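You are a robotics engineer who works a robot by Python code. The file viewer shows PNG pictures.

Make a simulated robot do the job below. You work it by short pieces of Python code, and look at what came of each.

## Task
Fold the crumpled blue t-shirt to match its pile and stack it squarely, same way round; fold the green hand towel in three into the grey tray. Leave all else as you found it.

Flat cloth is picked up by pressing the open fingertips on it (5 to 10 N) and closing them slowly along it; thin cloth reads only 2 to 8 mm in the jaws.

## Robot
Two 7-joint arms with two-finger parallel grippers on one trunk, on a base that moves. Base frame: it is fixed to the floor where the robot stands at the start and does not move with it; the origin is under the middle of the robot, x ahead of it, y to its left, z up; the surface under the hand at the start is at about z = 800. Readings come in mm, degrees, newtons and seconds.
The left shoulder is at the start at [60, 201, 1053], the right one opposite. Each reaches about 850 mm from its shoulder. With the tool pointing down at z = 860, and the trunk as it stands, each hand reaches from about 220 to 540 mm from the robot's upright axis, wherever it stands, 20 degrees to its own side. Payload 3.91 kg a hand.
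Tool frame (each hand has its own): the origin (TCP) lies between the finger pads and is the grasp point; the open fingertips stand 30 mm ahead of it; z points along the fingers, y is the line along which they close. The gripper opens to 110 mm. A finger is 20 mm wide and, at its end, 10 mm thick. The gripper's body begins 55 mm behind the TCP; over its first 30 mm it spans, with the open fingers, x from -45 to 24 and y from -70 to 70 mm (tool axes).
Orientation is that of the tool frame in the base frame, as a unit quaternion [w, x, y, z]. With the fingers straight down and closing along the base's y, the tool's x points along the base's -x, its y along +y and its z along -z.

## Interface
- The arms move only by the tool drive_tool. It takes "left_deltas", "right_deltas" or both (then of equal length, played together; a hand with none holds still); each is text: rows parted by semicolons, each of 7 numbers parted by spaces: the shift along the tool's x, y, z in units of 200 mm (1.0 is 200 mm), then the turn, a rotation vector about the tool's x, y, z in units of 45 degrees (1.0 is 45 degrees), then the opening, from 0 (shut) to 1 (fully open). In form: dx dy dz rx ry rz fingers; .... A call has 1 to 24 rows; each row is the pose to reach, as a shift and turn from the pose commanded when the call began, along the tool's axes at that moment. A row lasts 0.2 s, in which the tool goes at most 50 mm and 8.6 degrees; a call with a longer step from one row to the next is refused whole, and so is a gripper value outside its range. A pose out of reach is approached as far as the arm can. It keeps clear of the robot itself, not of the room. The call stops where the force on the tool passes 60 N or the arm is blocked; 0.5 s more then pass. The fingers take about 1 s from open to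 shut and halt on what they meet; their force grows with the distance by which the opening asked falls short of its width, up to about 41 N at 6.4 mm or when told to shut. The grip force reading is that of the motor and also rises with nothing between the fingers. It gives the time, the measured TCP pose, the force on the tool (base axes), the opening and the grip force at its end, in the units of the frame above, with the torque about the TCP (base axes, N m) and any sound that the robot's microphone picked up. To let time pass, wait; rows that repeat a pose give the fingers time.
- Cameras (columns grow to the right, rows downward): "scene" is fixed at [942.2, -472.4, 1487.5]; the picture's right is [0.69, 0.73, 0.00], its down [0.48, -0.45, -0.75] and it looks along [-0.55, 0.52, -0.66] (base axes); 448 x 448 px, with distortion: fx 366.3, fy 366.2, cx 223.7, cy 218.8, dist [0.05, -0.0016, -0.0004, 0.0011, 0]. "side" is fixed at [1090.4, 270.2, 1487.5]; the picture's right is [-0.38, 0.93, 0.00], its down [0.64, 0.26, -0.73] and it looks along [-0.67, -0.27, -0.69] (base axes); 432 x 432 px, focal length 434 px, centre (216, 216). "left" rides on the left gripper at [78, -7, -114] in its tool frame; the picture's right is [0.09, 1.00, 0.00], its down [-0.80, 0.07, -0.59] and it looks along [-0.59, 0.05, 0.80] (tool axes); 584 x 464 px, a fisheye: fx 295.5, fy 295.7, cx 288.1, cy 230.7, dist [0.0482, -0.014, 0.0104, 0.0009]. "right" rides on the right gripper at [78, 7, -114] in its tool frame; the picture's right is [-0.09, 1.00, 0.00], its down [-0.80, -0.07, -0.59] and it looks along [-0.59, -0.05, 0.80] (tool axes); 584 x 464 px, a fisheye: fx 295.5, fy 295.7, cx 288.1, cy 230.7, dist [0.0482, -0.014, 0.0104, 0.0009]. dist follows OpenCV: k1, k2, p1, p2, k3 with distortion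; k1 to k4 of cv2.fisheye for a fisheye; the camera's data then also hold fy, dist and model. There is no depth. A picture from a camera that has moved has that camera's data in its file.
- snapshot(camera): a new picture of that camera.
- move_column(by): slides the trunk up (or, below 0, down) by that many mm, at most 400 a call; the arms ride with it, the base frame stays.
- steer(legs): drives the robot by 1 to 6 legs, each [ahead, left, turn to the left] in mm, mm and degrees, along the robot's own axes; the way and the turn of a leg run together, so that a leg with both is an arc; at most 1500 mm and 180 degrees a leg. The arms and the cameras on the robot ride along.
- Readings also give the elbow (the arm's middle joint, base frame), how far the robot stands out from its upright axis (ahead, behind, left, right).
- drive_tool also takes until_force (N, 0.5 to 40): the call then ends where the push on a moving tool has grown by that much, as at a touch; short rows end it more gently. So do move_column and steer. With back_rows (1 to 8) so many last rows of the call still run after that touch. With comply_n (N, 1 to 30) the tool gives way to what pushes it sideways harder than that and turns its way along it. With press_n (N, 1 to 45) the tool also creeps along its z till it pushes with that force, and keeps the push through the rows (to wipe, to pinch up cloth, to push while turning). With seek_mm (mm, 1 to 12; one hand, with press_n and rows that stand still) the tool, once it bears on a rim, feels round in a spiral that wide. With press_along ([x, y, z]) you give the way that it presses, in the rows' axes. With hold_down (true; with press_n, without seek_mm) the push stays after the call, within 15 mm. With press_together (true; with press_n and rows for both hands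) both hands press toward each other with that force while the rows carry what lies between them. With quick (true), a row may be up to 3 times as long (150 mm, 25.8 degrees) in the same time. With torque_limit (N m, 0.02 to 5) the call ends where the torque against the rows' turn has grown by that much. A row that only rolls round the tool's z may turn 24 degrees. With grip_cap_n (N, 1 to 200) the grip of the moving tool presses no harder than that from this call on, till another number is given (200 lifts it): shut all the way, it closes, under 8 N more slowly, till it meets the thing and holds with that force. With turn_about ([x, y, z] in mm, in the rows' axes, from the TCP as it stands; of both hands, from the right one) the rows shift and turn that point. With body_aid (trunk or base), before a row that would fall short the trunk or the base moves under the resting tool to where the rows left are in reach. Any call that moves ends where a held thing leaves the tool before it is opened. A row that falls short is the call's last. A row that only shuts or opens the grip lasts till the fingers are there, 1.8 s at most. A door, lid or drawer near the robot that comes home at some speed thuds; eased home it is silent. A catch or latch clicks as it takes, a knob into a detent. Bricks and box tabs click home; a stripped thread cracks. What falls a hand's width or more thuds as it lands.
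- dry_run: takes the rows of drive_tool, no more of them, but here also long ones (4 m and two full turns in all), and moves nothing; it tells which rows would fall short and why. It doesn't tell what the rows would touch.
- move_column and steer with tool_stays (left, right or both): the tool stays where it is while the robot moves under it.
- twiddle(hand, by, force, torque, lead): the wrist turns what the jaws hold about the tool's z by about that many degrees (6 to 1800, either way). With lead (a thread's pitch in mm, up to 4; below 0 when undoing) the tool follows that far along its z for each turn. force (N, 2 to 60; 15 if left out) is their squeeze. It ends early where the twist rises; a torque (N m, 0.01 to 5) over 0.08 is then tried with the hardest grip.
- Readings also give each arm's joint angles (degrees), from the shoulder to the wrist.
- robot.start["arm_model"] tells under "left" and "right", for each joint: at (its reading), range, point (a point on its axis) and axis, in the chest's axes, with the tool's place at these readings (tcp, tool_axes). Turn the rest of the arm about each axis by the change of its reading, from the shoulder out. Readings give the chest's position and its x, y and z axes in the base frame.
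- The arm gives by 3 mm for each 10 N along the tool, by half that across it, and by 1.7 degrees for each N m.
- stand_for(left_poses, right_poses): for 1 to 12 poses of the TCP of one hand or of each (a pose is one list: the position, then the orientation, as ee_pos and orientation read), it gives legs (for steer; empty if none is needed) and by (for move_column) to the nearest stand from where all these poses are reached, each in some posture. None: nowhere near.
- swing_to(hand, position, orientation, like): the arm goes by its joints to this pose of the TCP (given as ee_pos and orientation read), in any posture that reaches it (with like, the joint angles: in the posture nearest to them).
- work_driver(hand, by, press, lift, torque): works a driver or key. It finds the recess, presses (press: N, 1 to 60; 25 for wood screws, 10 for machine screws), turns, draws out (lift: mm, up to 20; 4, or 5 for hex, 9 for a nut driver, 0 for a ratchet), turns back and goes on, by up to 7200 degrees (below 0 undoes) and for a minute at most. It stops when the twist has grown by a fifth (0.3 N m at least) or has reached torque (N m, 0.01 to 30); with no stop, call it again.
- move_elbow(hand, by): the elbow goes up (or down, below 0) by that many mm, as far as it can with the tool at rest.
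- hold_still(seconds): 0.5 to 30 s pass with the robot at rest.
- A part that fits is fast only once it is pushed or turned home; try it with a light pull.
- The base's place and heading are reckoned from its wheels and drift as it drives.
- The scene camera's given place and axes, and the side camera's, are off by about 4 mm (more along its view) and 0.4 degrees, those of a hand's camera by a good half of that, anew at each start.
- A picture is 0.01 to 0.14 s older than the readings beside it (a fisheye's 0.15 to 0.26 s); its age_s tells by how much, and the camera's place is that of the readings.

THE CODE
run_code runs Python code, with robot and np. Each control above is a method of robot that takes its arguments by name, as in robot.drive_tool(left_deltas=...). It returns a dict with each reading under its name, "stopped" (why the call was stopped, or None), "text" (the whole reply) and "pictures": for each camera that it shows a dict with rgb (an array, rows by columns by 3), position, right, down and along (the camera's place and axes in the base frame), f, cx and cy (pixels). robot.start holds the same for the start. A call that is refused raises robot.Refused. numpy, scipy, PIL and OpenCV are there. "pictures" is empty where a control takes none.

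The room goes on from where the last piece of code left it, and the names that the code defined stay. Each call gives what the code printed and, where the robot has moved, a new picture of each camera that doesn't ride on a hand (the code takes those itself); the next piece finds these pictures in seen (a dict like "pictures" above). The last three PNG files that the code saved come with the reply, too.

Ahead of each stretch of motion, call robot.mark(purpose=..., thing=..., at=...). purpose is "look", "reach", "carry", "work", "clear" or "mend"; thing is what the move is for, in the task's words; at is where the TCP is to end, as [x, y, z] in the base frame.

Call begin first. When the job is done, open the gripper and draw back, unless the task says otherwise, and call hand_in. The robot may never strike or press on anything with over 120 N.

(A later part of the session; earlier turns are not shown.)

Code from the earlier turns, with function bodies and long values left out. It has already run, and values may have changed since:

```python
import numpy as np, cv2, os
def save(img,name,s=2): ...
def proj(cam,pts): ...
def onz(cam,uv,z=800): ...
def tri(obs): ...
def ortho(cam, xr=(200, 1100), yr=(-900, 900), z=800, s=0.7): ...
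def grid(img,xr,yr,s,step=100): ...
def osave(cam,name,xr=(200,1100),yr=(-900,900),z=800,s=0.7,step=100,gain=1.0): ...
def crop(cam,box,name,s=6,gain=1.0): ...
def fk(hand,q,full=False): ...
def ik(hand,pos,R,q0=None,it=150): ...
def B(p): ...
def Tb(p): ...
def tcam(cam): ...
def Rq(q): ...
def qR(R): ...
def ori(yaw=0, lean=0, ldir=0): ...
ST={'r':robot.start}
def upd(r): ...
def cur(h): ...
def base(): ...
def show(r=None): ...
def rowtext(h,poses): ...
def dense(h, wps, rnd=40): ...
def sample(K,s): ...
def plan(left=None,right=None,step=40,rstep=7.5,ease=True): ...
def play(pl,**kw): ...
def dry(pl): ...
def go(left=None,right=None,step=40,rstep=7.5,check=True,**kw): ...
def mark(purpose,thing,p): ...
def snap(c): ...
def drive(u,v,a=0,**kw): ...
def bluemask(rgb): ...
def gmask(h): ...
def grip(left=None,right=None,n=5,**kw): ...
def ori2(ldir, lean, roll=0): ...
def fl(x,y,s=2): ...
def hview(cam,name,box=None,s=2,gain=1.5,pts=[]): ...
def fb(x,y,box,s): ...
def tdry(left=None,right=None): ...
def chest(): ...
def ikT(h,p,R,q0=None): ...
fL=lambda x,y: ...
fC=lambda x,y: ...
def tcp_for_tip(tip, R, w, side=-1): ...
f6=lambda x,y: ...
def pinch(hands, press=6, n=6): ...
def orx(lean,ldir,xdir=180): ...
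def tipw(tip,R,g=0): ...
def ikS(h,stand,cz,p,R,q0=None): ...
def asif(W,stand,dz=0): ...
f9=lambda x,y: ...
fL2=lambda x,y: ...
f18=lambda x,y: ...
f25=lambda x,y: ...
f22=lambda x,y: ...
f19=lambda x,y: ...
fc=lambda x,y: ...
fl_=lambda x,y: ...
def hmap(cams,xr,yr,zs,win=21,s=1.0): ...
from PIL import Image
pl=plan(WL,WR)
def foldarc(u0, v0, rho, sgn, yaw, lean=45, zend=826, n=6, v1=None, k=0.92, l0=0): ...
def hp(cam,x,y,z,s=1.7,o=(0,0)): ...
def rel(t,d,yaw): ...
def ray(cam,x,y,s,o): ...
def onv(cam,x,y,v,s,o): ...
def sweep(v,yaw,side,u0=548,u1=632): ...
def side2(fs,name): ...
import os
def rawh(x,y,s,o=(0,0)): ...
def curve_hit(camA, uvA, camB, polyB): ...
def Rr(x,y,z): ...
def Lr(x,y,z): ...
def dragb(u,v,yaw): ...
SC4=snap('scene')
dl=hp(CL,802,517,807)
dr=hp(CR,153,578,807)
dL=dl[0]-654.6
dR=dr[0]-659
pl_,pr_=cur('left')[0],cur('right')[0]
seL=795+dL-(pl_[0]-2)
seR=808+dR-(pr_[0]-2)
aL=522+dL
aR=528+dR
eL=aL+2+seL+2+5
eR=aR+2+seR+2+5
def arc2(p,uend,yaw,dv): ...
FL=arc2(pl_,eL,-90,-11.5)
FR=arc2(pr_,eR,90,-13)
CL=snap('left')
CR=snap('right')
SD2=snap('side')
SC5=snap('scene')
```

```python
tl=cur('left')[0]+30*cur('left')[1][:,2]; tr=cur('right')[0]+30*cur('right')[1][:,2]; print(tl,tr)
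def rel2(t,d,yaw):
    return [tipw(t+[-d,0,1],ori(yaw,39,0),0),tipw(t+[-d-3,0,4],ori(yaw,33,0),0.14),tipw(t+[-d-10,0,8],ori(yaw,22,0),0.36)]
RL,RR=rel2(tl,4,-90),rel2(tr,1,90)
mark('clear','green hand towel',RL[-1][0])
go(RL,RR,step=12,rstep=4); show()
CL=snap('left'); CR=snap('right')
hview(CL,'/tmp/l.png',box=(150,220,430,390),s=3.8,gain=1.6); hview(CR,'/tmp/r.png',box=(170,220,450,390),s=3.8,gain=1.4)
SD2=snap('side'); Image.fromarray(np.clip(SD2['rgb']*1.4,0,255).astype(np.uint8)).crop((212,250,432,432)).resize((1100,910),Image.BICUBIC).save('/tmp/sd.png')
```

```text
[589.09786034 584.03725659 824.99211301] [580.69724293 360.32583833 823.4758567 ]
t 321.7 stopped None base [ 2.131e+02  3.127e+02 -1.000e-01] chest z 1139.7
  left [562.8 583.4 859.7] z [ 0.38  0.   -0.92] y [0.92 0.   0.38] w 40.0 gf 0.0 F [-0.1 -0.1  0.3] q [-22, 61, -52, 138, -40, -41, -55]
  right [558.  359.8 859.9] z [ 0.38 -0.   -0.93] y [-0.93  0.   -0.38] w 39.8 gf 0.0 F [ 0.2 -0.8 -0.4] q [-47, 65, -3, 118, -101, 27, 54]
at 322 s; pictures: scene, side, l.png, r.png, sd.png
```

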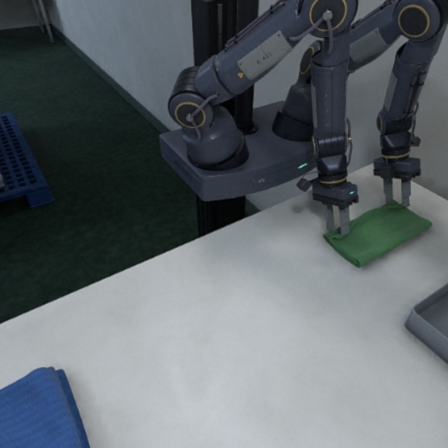

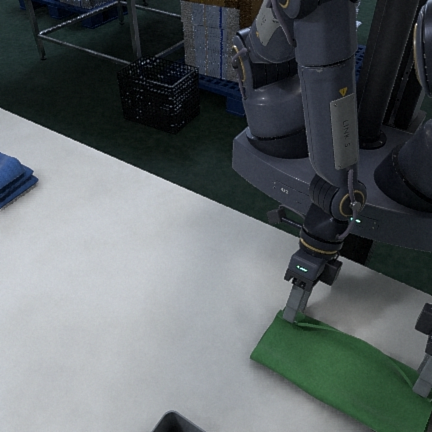

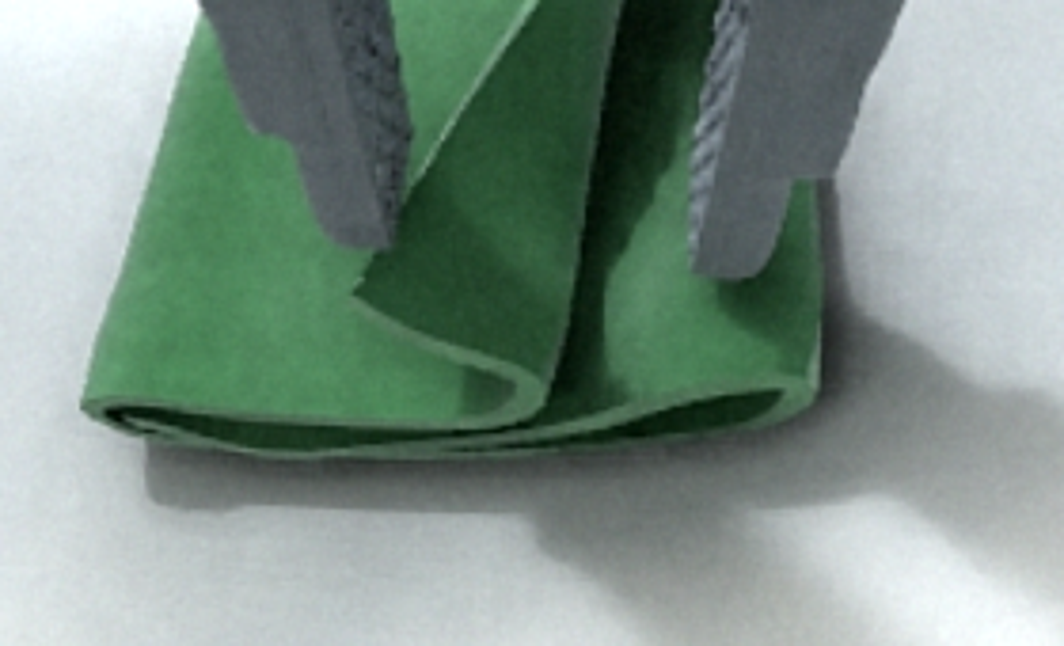

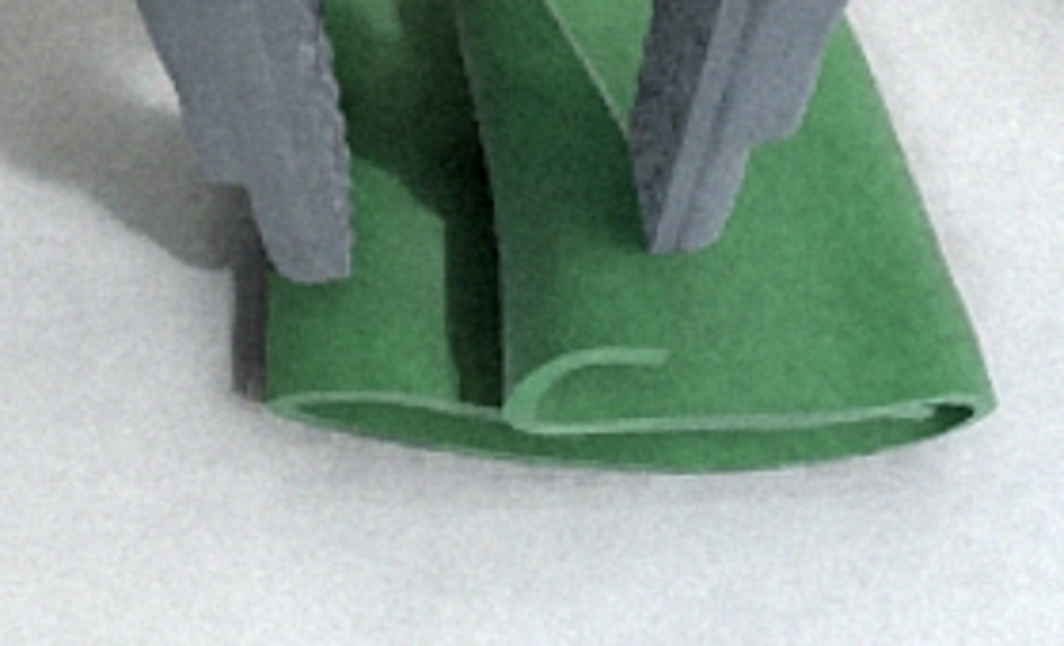

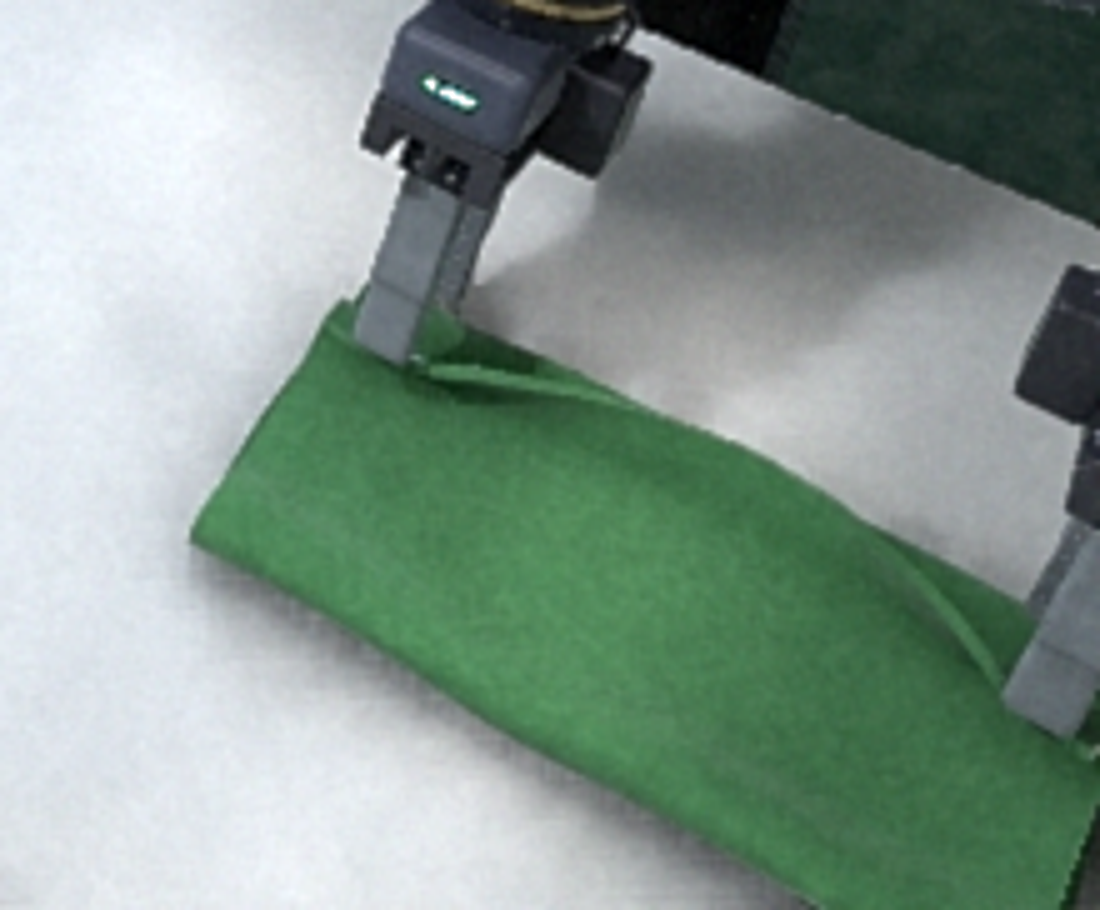

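```python
def off(t,yaw,side,vend):
    g=0.36; W=[]
    for u,z,l in [(t[0]+12,833,12),(t[0]-10,831,6),(t[0]-28,832,4),(t[0]-36,850,3)]:
        R=ori(yaw,l,0); W.append((tcp_for_tip((u,t[1],z),R,g*110,side),R,g))
    W.append(((W[-1][0][0]+10,t[1],905),ori(yaw*0.8),0.42))
    W.append(((600,vend,915),ori(0),0.5))
    return W
tl=cur('left')[0]+30*cur('left')[1][:,2]; tr=cur('right')[0]+30*cur('right')[1][:,2]; print(tl,tr)
OL,OR=off(tl,-90,1,577),off(tr,90,-1,368)
print([x[0].round() for x in OL],[x[0].round() for x in OR])
pl=plan(OL,OR,step=20,rstep=7.5); print(len(pl['left']),dry(pl))
```

```text
[574.25101968 583.46410694 831.98744053] [569.29887743 359.70794242 832.10626071]
Traceback (most recent call last):
  File "code107", line 10, in <module>
    print([x[0].round() for x in OL],[x[0].round() for x in OR])
           ^^^^^^^^^^
AttributeError: 'tuple' object has no attribute 'round'. Did you mean: 'count'?
at 322 s; pictures: none, as the robot has not moved
```

```python
OL,OR=OL[:4],OR[:4]
OL.append((np.array([OL[-1][0][0]+12,583,900]),ori(-90),0.45)); OR.append((np.array([OR[-1][0][0]+12,360,900]),ori(90),0.45))
print([x[0].round() for x in OL],[x[0].round() for x in OR])
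mark('clear','green hand towel',OL[-1][0])
go(OL,OR,step=16,rstep=5); show()
CL=snap('left'); CR=snap('right')
hview(CL,'/tmp/l.png',s=1.7,gain=1.4); hview(CR,'/tmp/r.png',s=1.7,gain=1.3)
SD2=snap('side'); Image.fromarray(np.clip(SD2['rgb']*1.4,0,255).astype(np.uint8)).crop((212,250,432,432)).resize((1100,910),Image.BICUBIC).save('/tmp/sd.png')
```

```text
[array([561., 583., 858.]), array([541., 583., 859.]), array([524., 583., 861.]), array([517., 583., 879.]), array([529., 583., 900.])] [array([556., 360., 858.]), array([536., 360., 859.]), array([519., 360., 861.]), array([512., 360., 879.]), array([524., 360., 900.])]
t 324.1 stopped None base [ 2.131e+02  3.127e+02 -1.000e-01] chest z 1139.7
  left [529.5 584.  900.4] z [-0.01  0.   -1.  ] y [ 1.    0.   -0.01] w 50.0 gf 0.1 F [-0.   0.2  0.2] q [14, 31, -3, 132, -58, 21, -50]
  right [523.5 360.9 900. ] z [ 0. -0. -1.] y [-1. -0. -0.] w 49.8 gf 0.0 F [ 0.4 -0.2 -0.7] q [-27, 58, 17, 115, -56, 37, 2]
at 324 s; pictures: scene, side, l.png, r.png, sd.png
```

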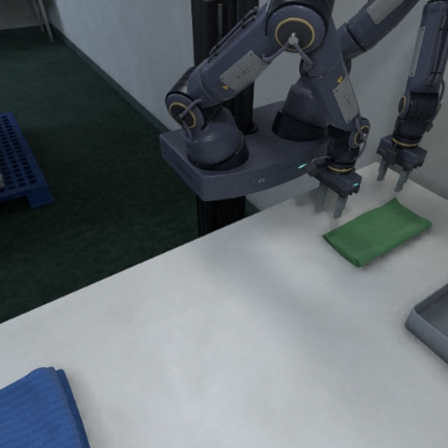

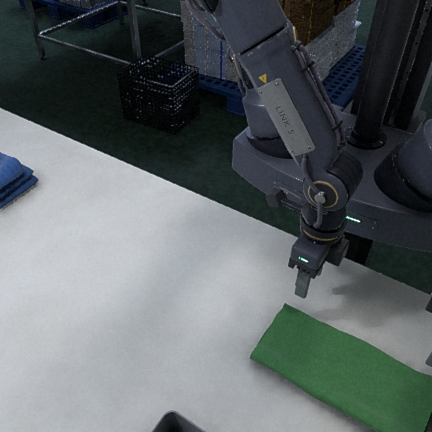

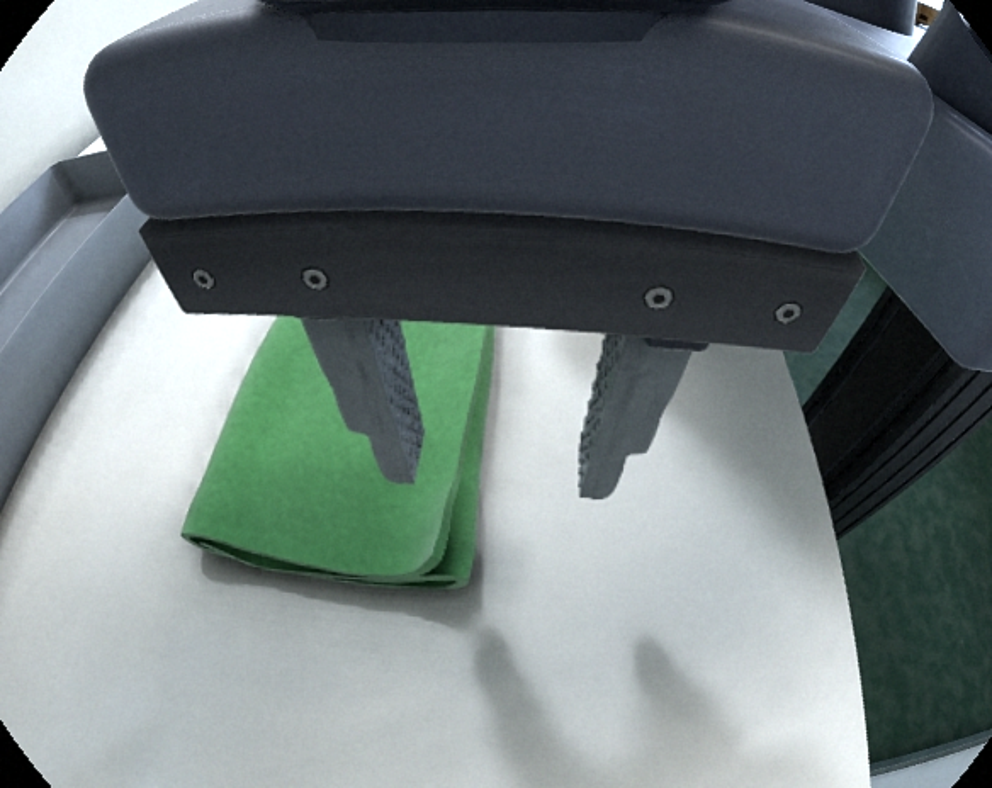

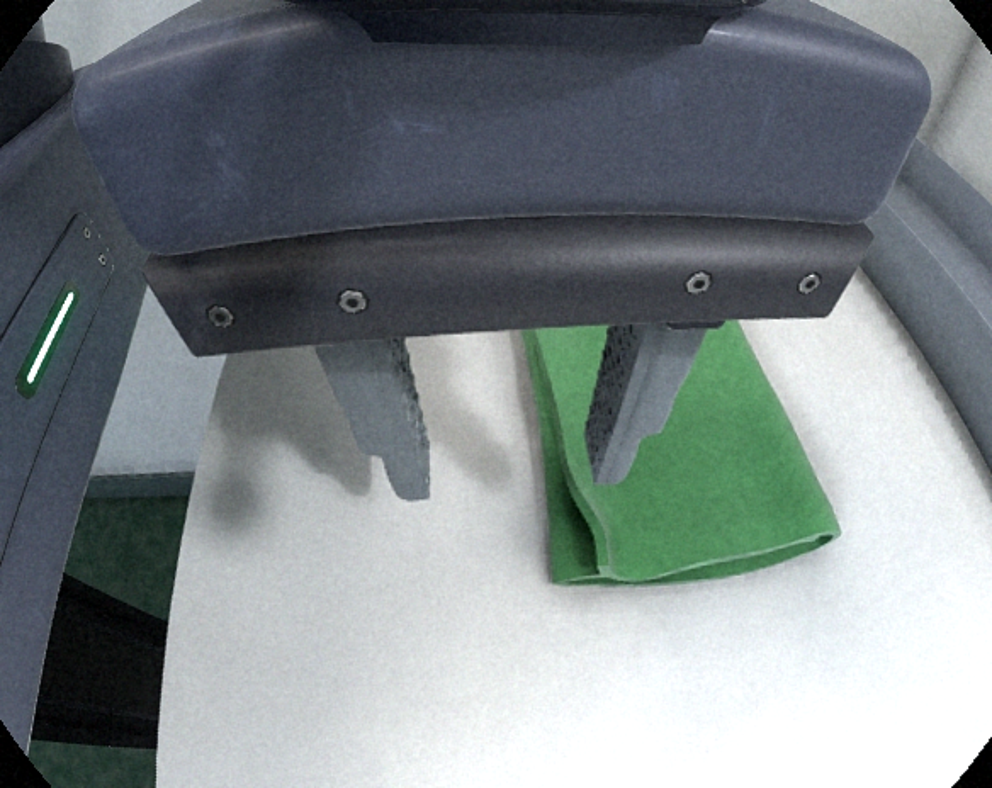

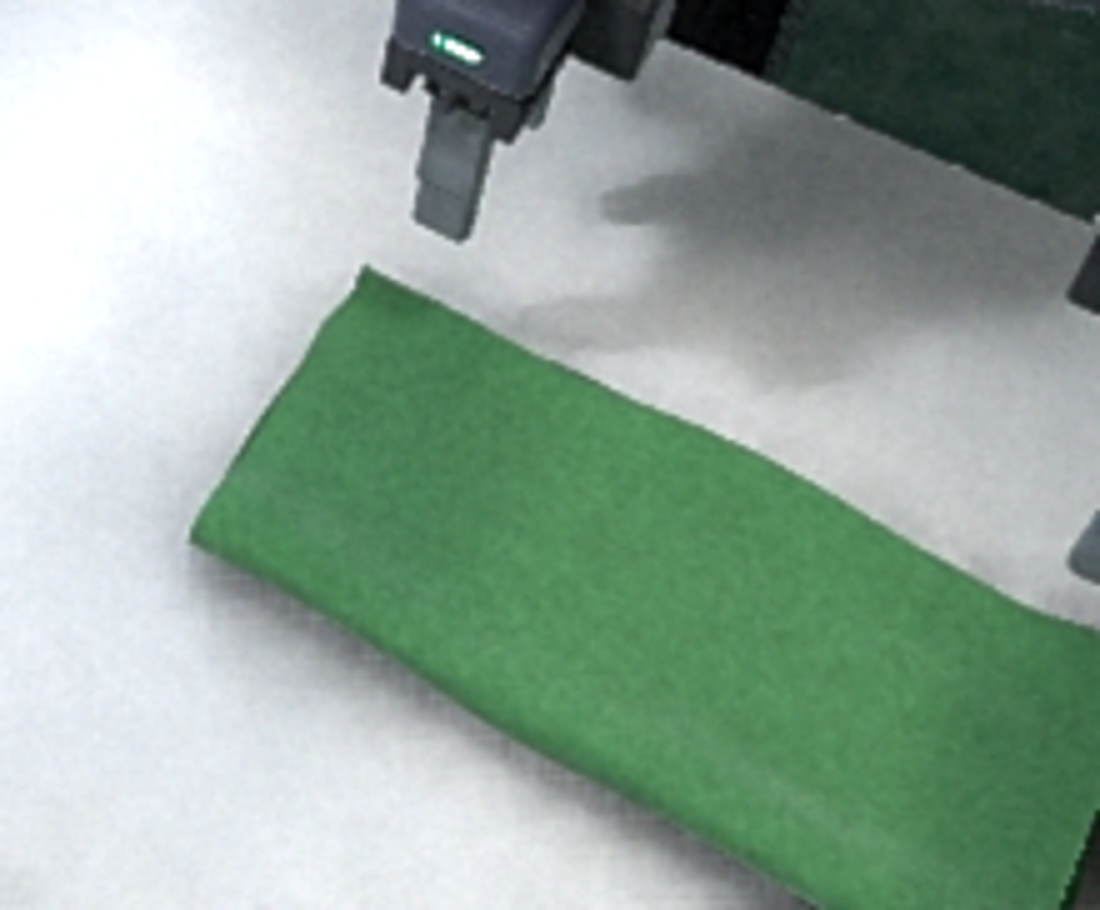

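```python
osave(CL,'/tmp/a.png',xr=(500,720),yr=(480,660),z=806,s=3,step=20,gain=1.5); osave(CR,'/tmp/b.png',xr=(500,720),yr=(290,470),z=806,s=3,step=20,gain=1.3)
side2(['/tmp/a.png','/tmp/b.png'],'/tmp/o.png'); os.remove('/tmp/a.png'); os.remove('/tmp/b.png')
SC5=snap('scene'); Image.fromarray(np.clip(SC5['rgb']*1.6,0,255).astype(np.uint8)).crop((310,185,448,280)).resize((1104,760),Image.BICUBIC).save('/tmp/sc.png')
hview(CL,'/tmp/a.png',box=(95,270,300,360),s=5,gain=1.6); hview(CR,'/tmp/b.png',box=(305,260,510,350),s=5,gain=1.4)
a=Image.open('/tmp/a.png'); b=Image.open('/tmp/b.png'); c=Image.new('RGB',(a.width,a.height*2)); c.paste(a,(0,0)); c.paste(b,(0,a.height)); c.save('/tmp/e.png'); os.remove('/tmp/a.png'); os.remove('/tmp/b.png')
def line2(cam,uv):
    d=ray(cam,uv)[:2]; return np.array(cam['position'])[:2],d
def isect(a,b):
    t=np.linalg.solve(np.stack([a[1],-b[1]],1),b[0]-a[0]); return (a[0]+t[0]*a[1]).round()
for s_ in [(197,215),(246,205)]:
    for d_ in [(316,235),(371,250)]: print(isect(line2(SC5,s_),line2(SD2,d_)))
```

```text
[ 35. 212.]
[-253.  359.]
[269. 273.]
[114. 390.]
at 324 s; pictures: o.png, sc.png, e.png
```

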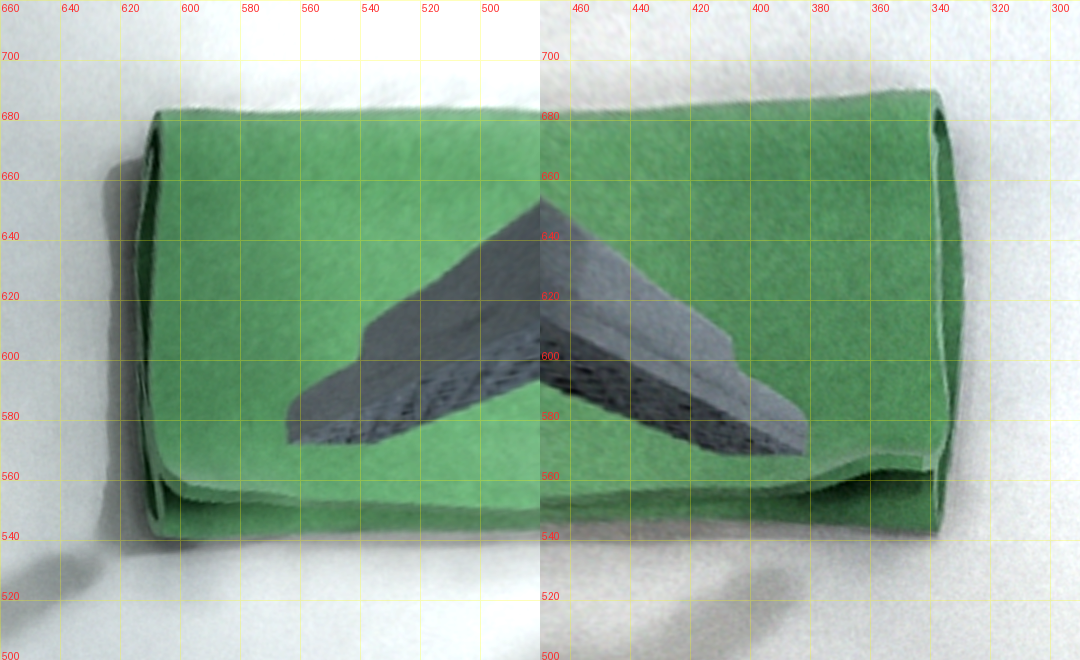

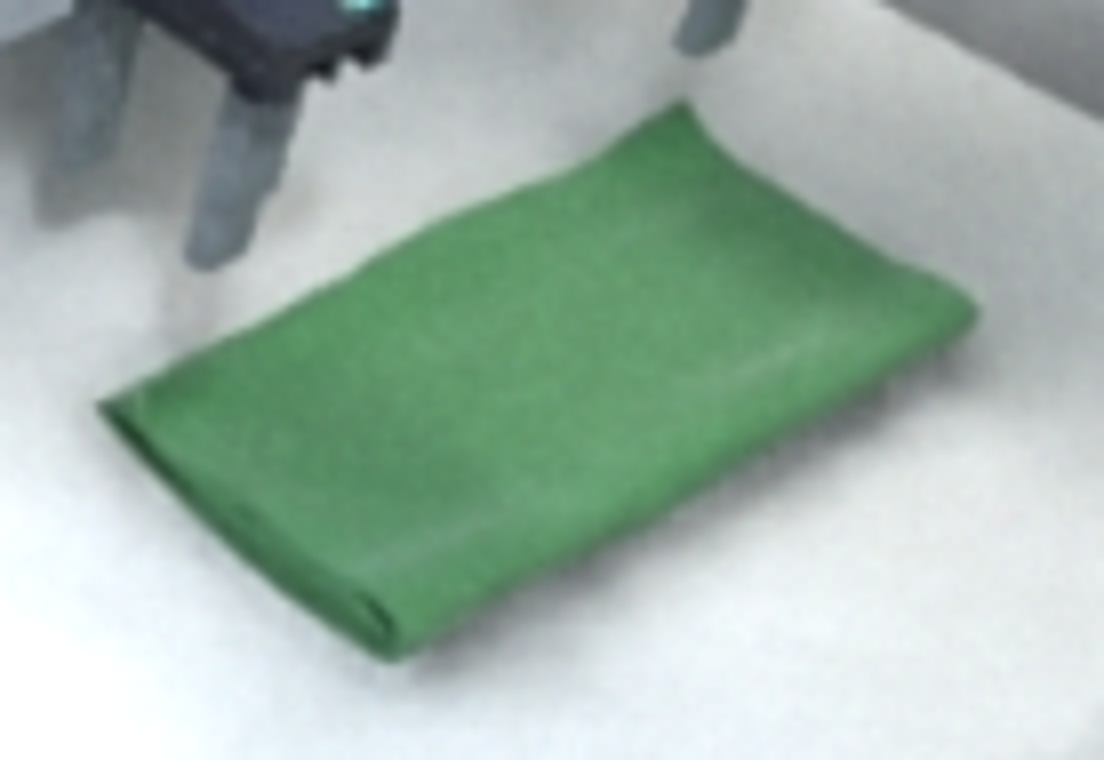

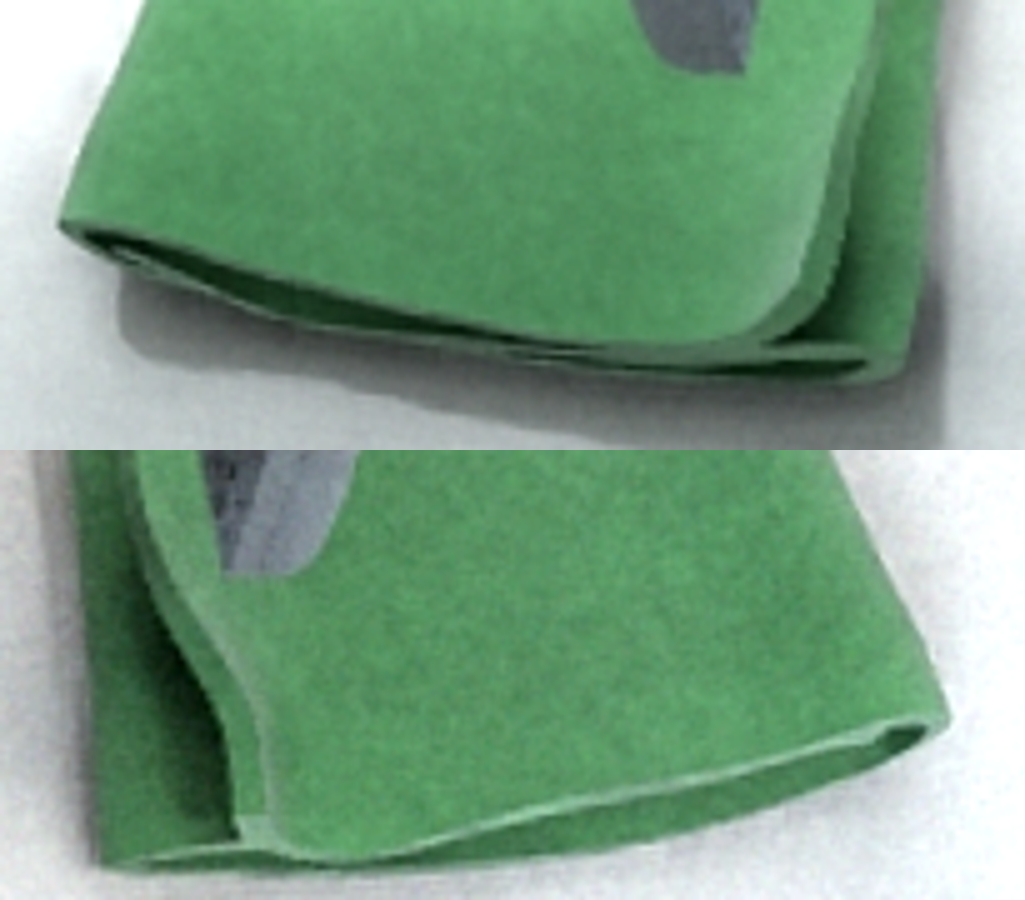

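```python
g=0.49; uc=614
AL=[((590,582,895),ori(-25),g),((uc,578.5,870),ori(0),g),((uc,578.5,845),ori(0),g)]
AR=[((590,365,895),ori(25),g),((uc,368.5,870),ori(0),g),((uc,368.5,845),ori(0),g)]
CLs=[((uc,557.5,839),ori(0),0)]; CRs=[((uc,389.5,839),ori(0),0)]
tdry(AL+CLs,AR+CRs)
UL=[tipw((uc,557,860),ori(0,6,-90)),tipw((uc+40,560,900),ori(0,10,-90))]; UR=[tipw((uc,390,860),ori(0,6,90)),tipw((uc+40,395,900),ori(0,10,90))]
tdry(AL+CLs+UL,AR+CRs+UR)
def tl2(lu,lv): return ori(0,np.hypot(lu,lv),np.degrees(np.arctan2(lv,lu)))
for ur in (213,250,285):
  for lu in (0,5,10,15,20):
    st=(ur,312.7,0)
    TL=[tipw((700,560,900),tl2(0,-6)),tipw((933,582,900),tl2(lu,-6)),tipw((933,584,812),tl2(lu,0)),tipw((933,605,812),tl2(lu,0))]
    TR=[tipw((700,395,900),tl2(0,6)),tipw((933,418,900),tl2(lu,6)),tipw((933,416,812),tl2(lu,0)),tipw((933,395,812),tl2(lu,0))]
    print(ur,lu,dry(plan(asif(TL,st),asif(TR,st)))[:150])
```

```text
every row is in reach
every row is in reach
213 0 left hand would fall short: row 19, 20, 21, 22 (row 19: joint 4 at its end (1 is at the shoulder); short by 14.0 mm and 0.0 degrees; no clear posture 
213 5 right hand would fall short: row 18, 19, 20, 21, 22 (row 18: joint 4 at its end (1 is at the shoulder); short by 23.0 mm and 0.0 degrees; no clear pos
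213 10 right hand would fall short: row 18, 19, 20, 21, 22 (row 18: joint 4 at its end (1 is at the shoulder); short by 6.0 mm and 0.0 degrees; no clear post
213 15 right hand would fall short: row 19, 20, 21, 22 (row 19: joint 4 at its end (1 is at the shoulder); short by 14.0 mm and 1.0 degrees; no clear posture
213 20 right hand would fall short: row 21 (row 21: joint 4 at its end (1 is at the shoulder); short by 36.0 mm and 3.0 degrees; another posture of the arm r
250 0 right hand would fall short: row 18, 19, 20, 21, 22 (row 18: joint 4 at its end (1 is at the shoulder); short by 4.0 mm and 0.0 degrees; no clear post
250 5 right hand would fall short: row 19, 20, 21, 22 (row 19: joint 4 at its end (1 is at the shoulder); short by 15.0 mm and 0.0 degrees; no clear posture
250 10 right hand would fall short: row 21 (row 21: joint 4 at its end (1 is at the shoulder); short by 38.0 mm and 3.0 degrees; another posture of the arm r
250 15 every row is in reach
250 20 every row is in reach
285 0 right hand would fall short: row 20, 21, 22 (row 20: joint 4 at its end (1 is at the shoulder); short by 30.0 mm and 2.0 degrees; the last pose is in 
285 5 every row is in reach
285 10 every row is in reach
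285 15 every row is in reach
285 20 every row is in reach
at 324 s; pictures: scene, side
```

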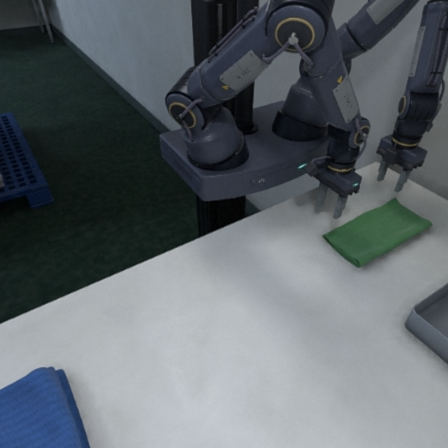

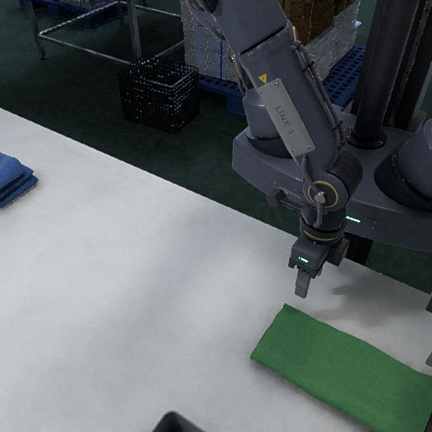

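```python
mark('reach','green hand towel',(uc,578.5,845))
go(AL,AR,step=30,rstep=8); show()
CL=snap('left'); CR=snap('right')
hview(CL,'/tmp/l.png',s=1.7,gain=1.4); hview(CR,'/tmp/r.png',s=1.7,gain=1.3)
```

```text
t 327.4 stopped None base [ 2.131e+02  3.127e+02 -1.000e-01] chest z 1140.9
  left [614.3 578.  845.3] z [ 0. -0. -1.] y [ 0.  1. -0.] w 53.1 gf 0.0 F [ 0.4 -0.   0.5] q [1, 48, -17, 114, -25, 16, 12]
  right [614.6 368.  844.7] z [-0.  0. -1.] y [0. 1. 0.] w 52.8 gf 0.1 F [-0.  -0.4  0.1] q [-32, 68, -1, 97, -32, 30, 62]
at 327 s; pictures: scene, side, l.png, r.png
```

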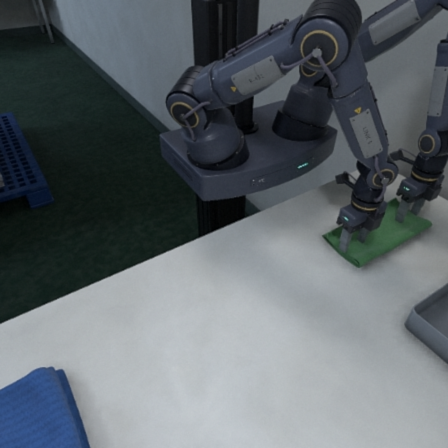

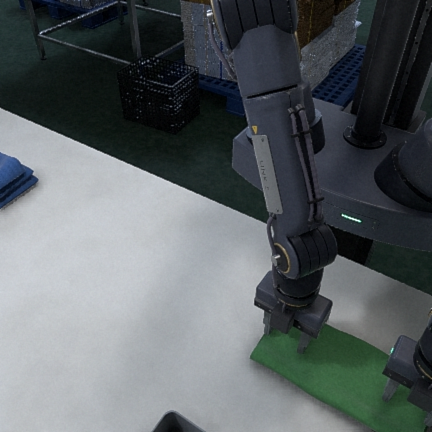

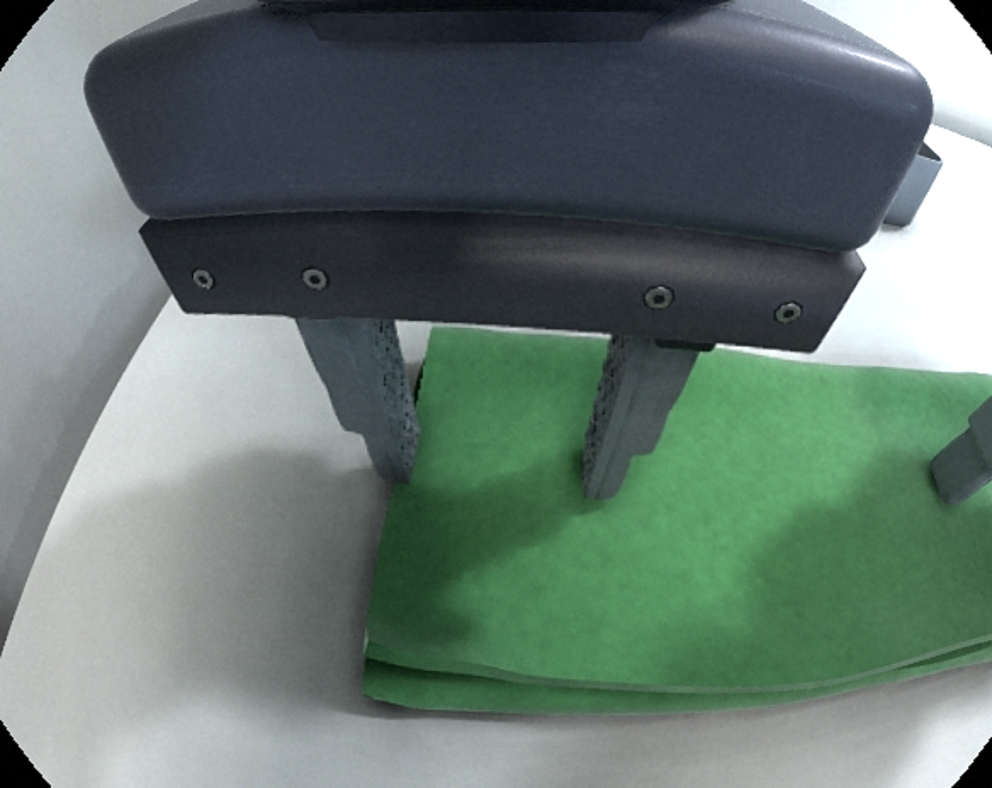

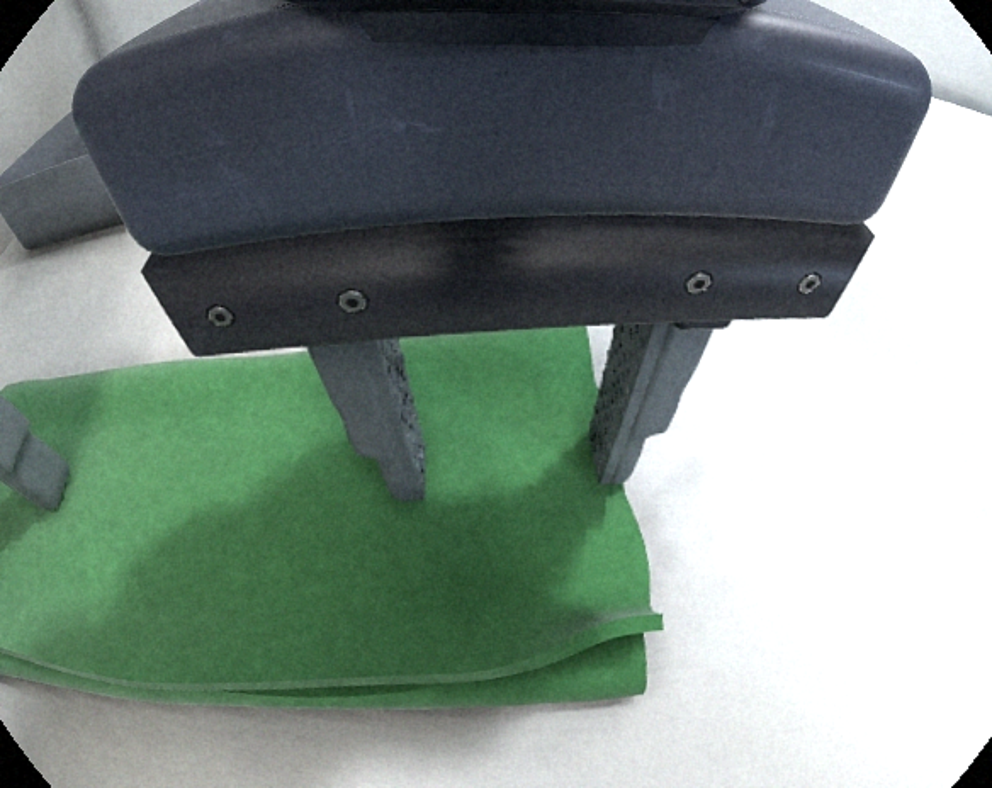

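```python
mark('work','green hand towel',(uc,556,839))
pl={h:[(cur(h)[0]+[0,s*1.5,-3],ori(0),g)]*3 for h,s in (('left',-1),('right',1))}
r=play(pl,press_n=9); show()
n=14; pl={}
for h,s in (('left',-1),('right',1)):
    p,R=cur(h); pl[h]=[(p+[0,s*min(21,54*max(0,i-1)/n/2),0],ori(0),g*max(0,1-i/n)) for i in range(1,n+4)]
r=play(pl,press_n=9); show()
CL=snap('left'); CR=snap('right')
hview(CL,'/tmp/l.png',s=1.7,gain=1.4); hview(CR,'/tmp/r.png',s=1.7,gain=1.3)
SC5=snap('scene'); Image.fromarray(np.clip(SC5['rgb']*1.6,0,255).astype(np.uint8)).crop((310,185,448,280)).resize((1104,760),Image.BICUBIC).save('/tmp/sc.png')
```

```text
t 328.3 stopped None base [ 2.131e+02  3.127e+02 -1.000e-01] chest z 1141.1
  left [613.7 576.9 839. ] z [ 0. -0. -1.] y [ 0.  1. -0.] w 52.8 gf 0.0 F [-0.8  0.6  8.2] q [1, 50, -17, 114, -25, 15, 12]
  right [614.6 368.7 839.2] z [ 0.  0. -1.] y [0. 1. 0.] w 52.8 gf 0.0 F [ 0.  -1.6  7.9] q [-33, 69, -2, 96, -32, 30, 62]
t 331.8 stopped None base [ 2.131e+02  3.127e+02 -1.000e-01] chest z 1141.0
  left [614.  555.7 838.9] z [ 0.01  0.   -1.  ] y [-0.  1.  0.] w 11.3 gf 40.5 F [0.6 1.2 8.4] q [-4, 51, -19, 114, -24, 14, 15]
  right [614.6 389.8 839.2] z [ 0.   -0.01 -1.  ] y [-0.    1.   -0.01] w 12.5 gf 39.0 F [ 0.6 -2.6  9.6] q [-35, 70, -1, 93, -31, 32, 63]
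at 332 s; pictures: scene, side, l.png, r.png, sc.png
```

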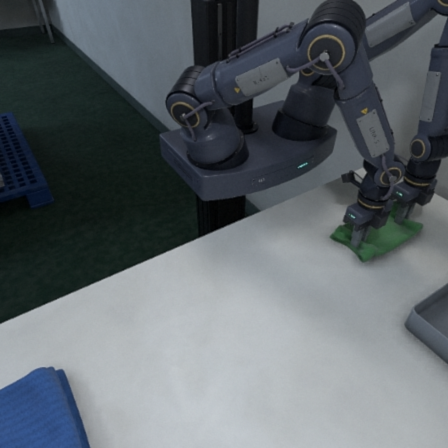

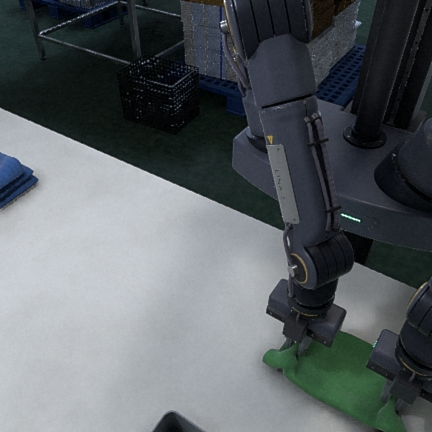

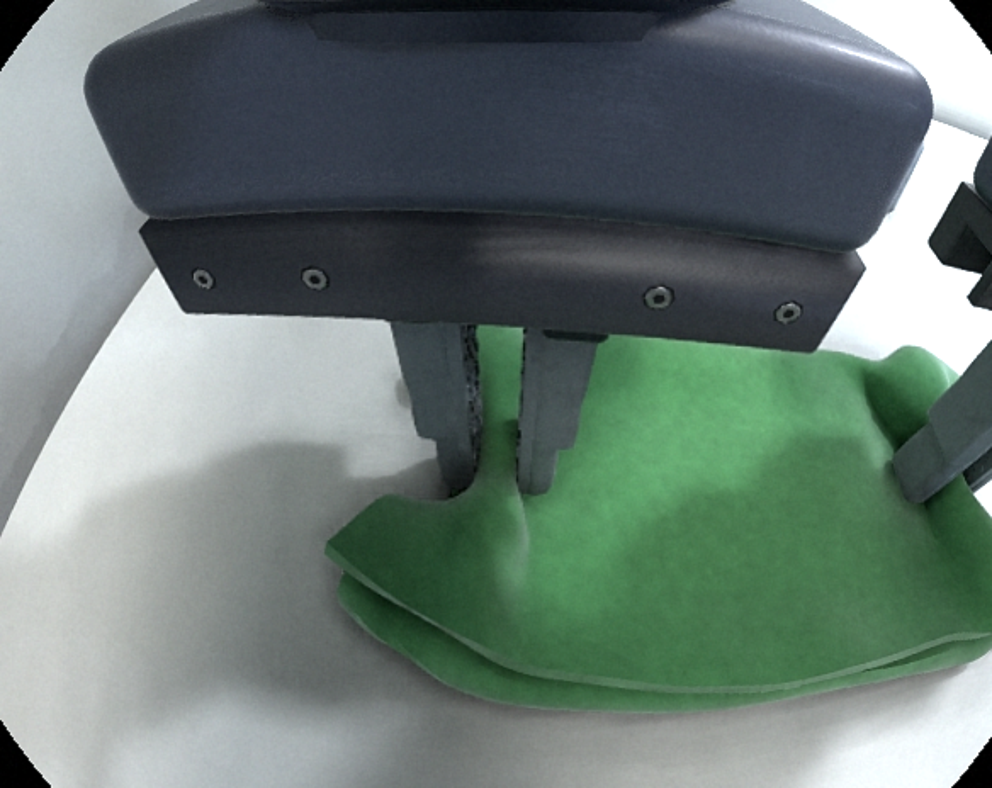

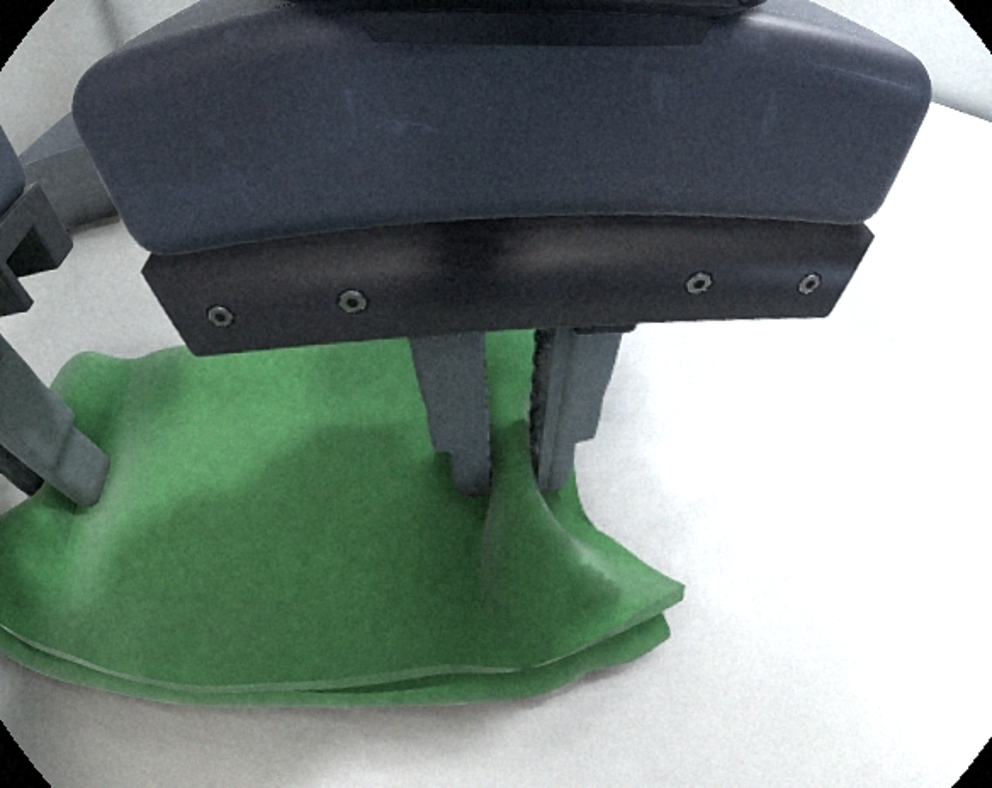

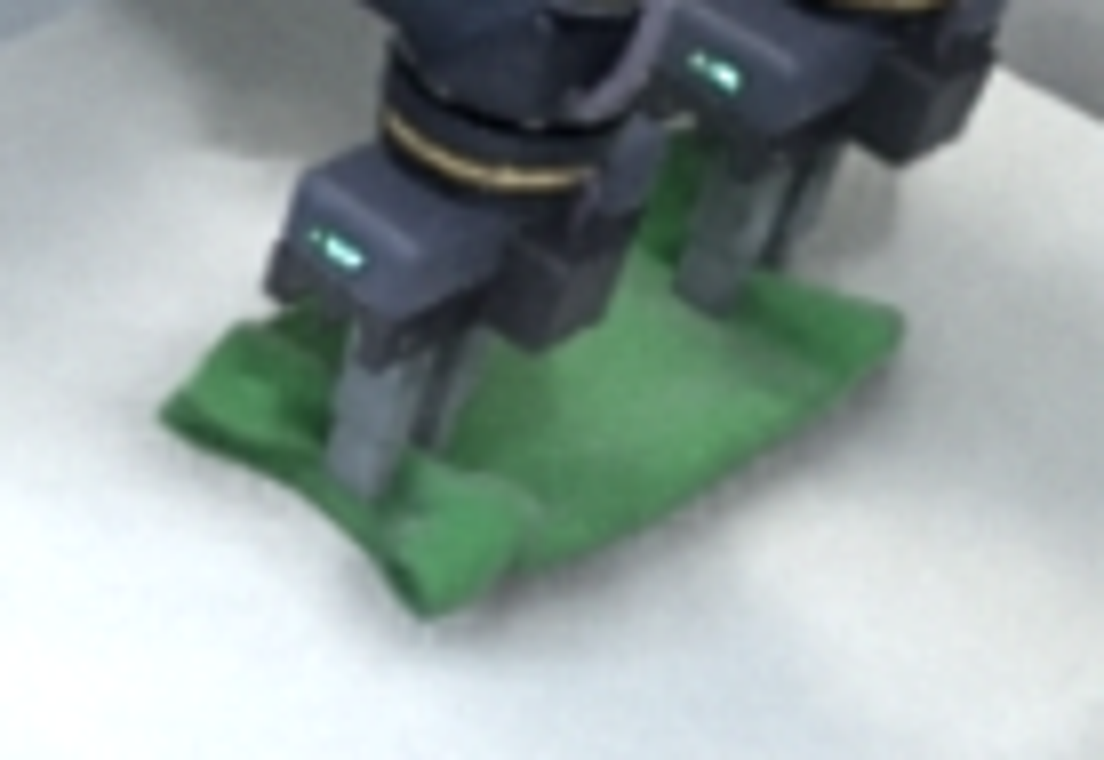

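```python
UL=[tipw((uc,555.5,825),ori(0)),tipw((uc+10,557,870),tl2(0,-3)),tipw((uc+50,563,912),tl2(0,-4)),tipw((uc+100,570,920),tl2(0,-4))]
UR=[tipw((uc,390,825),ori(0)),tipw((uc+10,392,870),tl2(0,3)),tipw((uc+50,398,912),tl2(0,4)),tipw((uc+100,405,920),tl2(0,4))]
mark('carry','green hand towel',UL[-1][0])
go(UL,UR,step=22,rstep=4); show()
CL=snap('left'); CR=snap('right')
hview(CL,'/tmp/l.png',s=1.7,gain=1.4); hview(CR,'/tmp/r.png',s=1.7,gain=1.3)
SC5=snap('scene'); Image.fromarray(np.clip(SC5['rgb']*1.6,0,255).astype(np.uint8)).crop((328,170,448,300)).resize((840,910),Image.BICUBIC).save('/tmp/sc.png')
```

```text
t 334.2 stopped None base [ 2.131e+02  3.127e+02 -1.000e-01] chest z 1140.9
  left [714.1 571.7 946.3] z [-0.01 -0.07 -1.  ] y [-0.01  1.   -0.07] w 11.1 gf 41.7 F [0.1 0.  0. ] q [3, 41, -7, 94, -17, 44, 4]
  right [713.8 403.  946.5] z [-0.    0.07 -1.  ] y [-0.    1.    0.07] w 12.2 gf 36.9 F [ 0.  -0.1 -0.5] q [-27, 64, 7, 75, -25, 53, 48]
at 334 s; pictures: scene, side, l.png, r.png, sc.png
```

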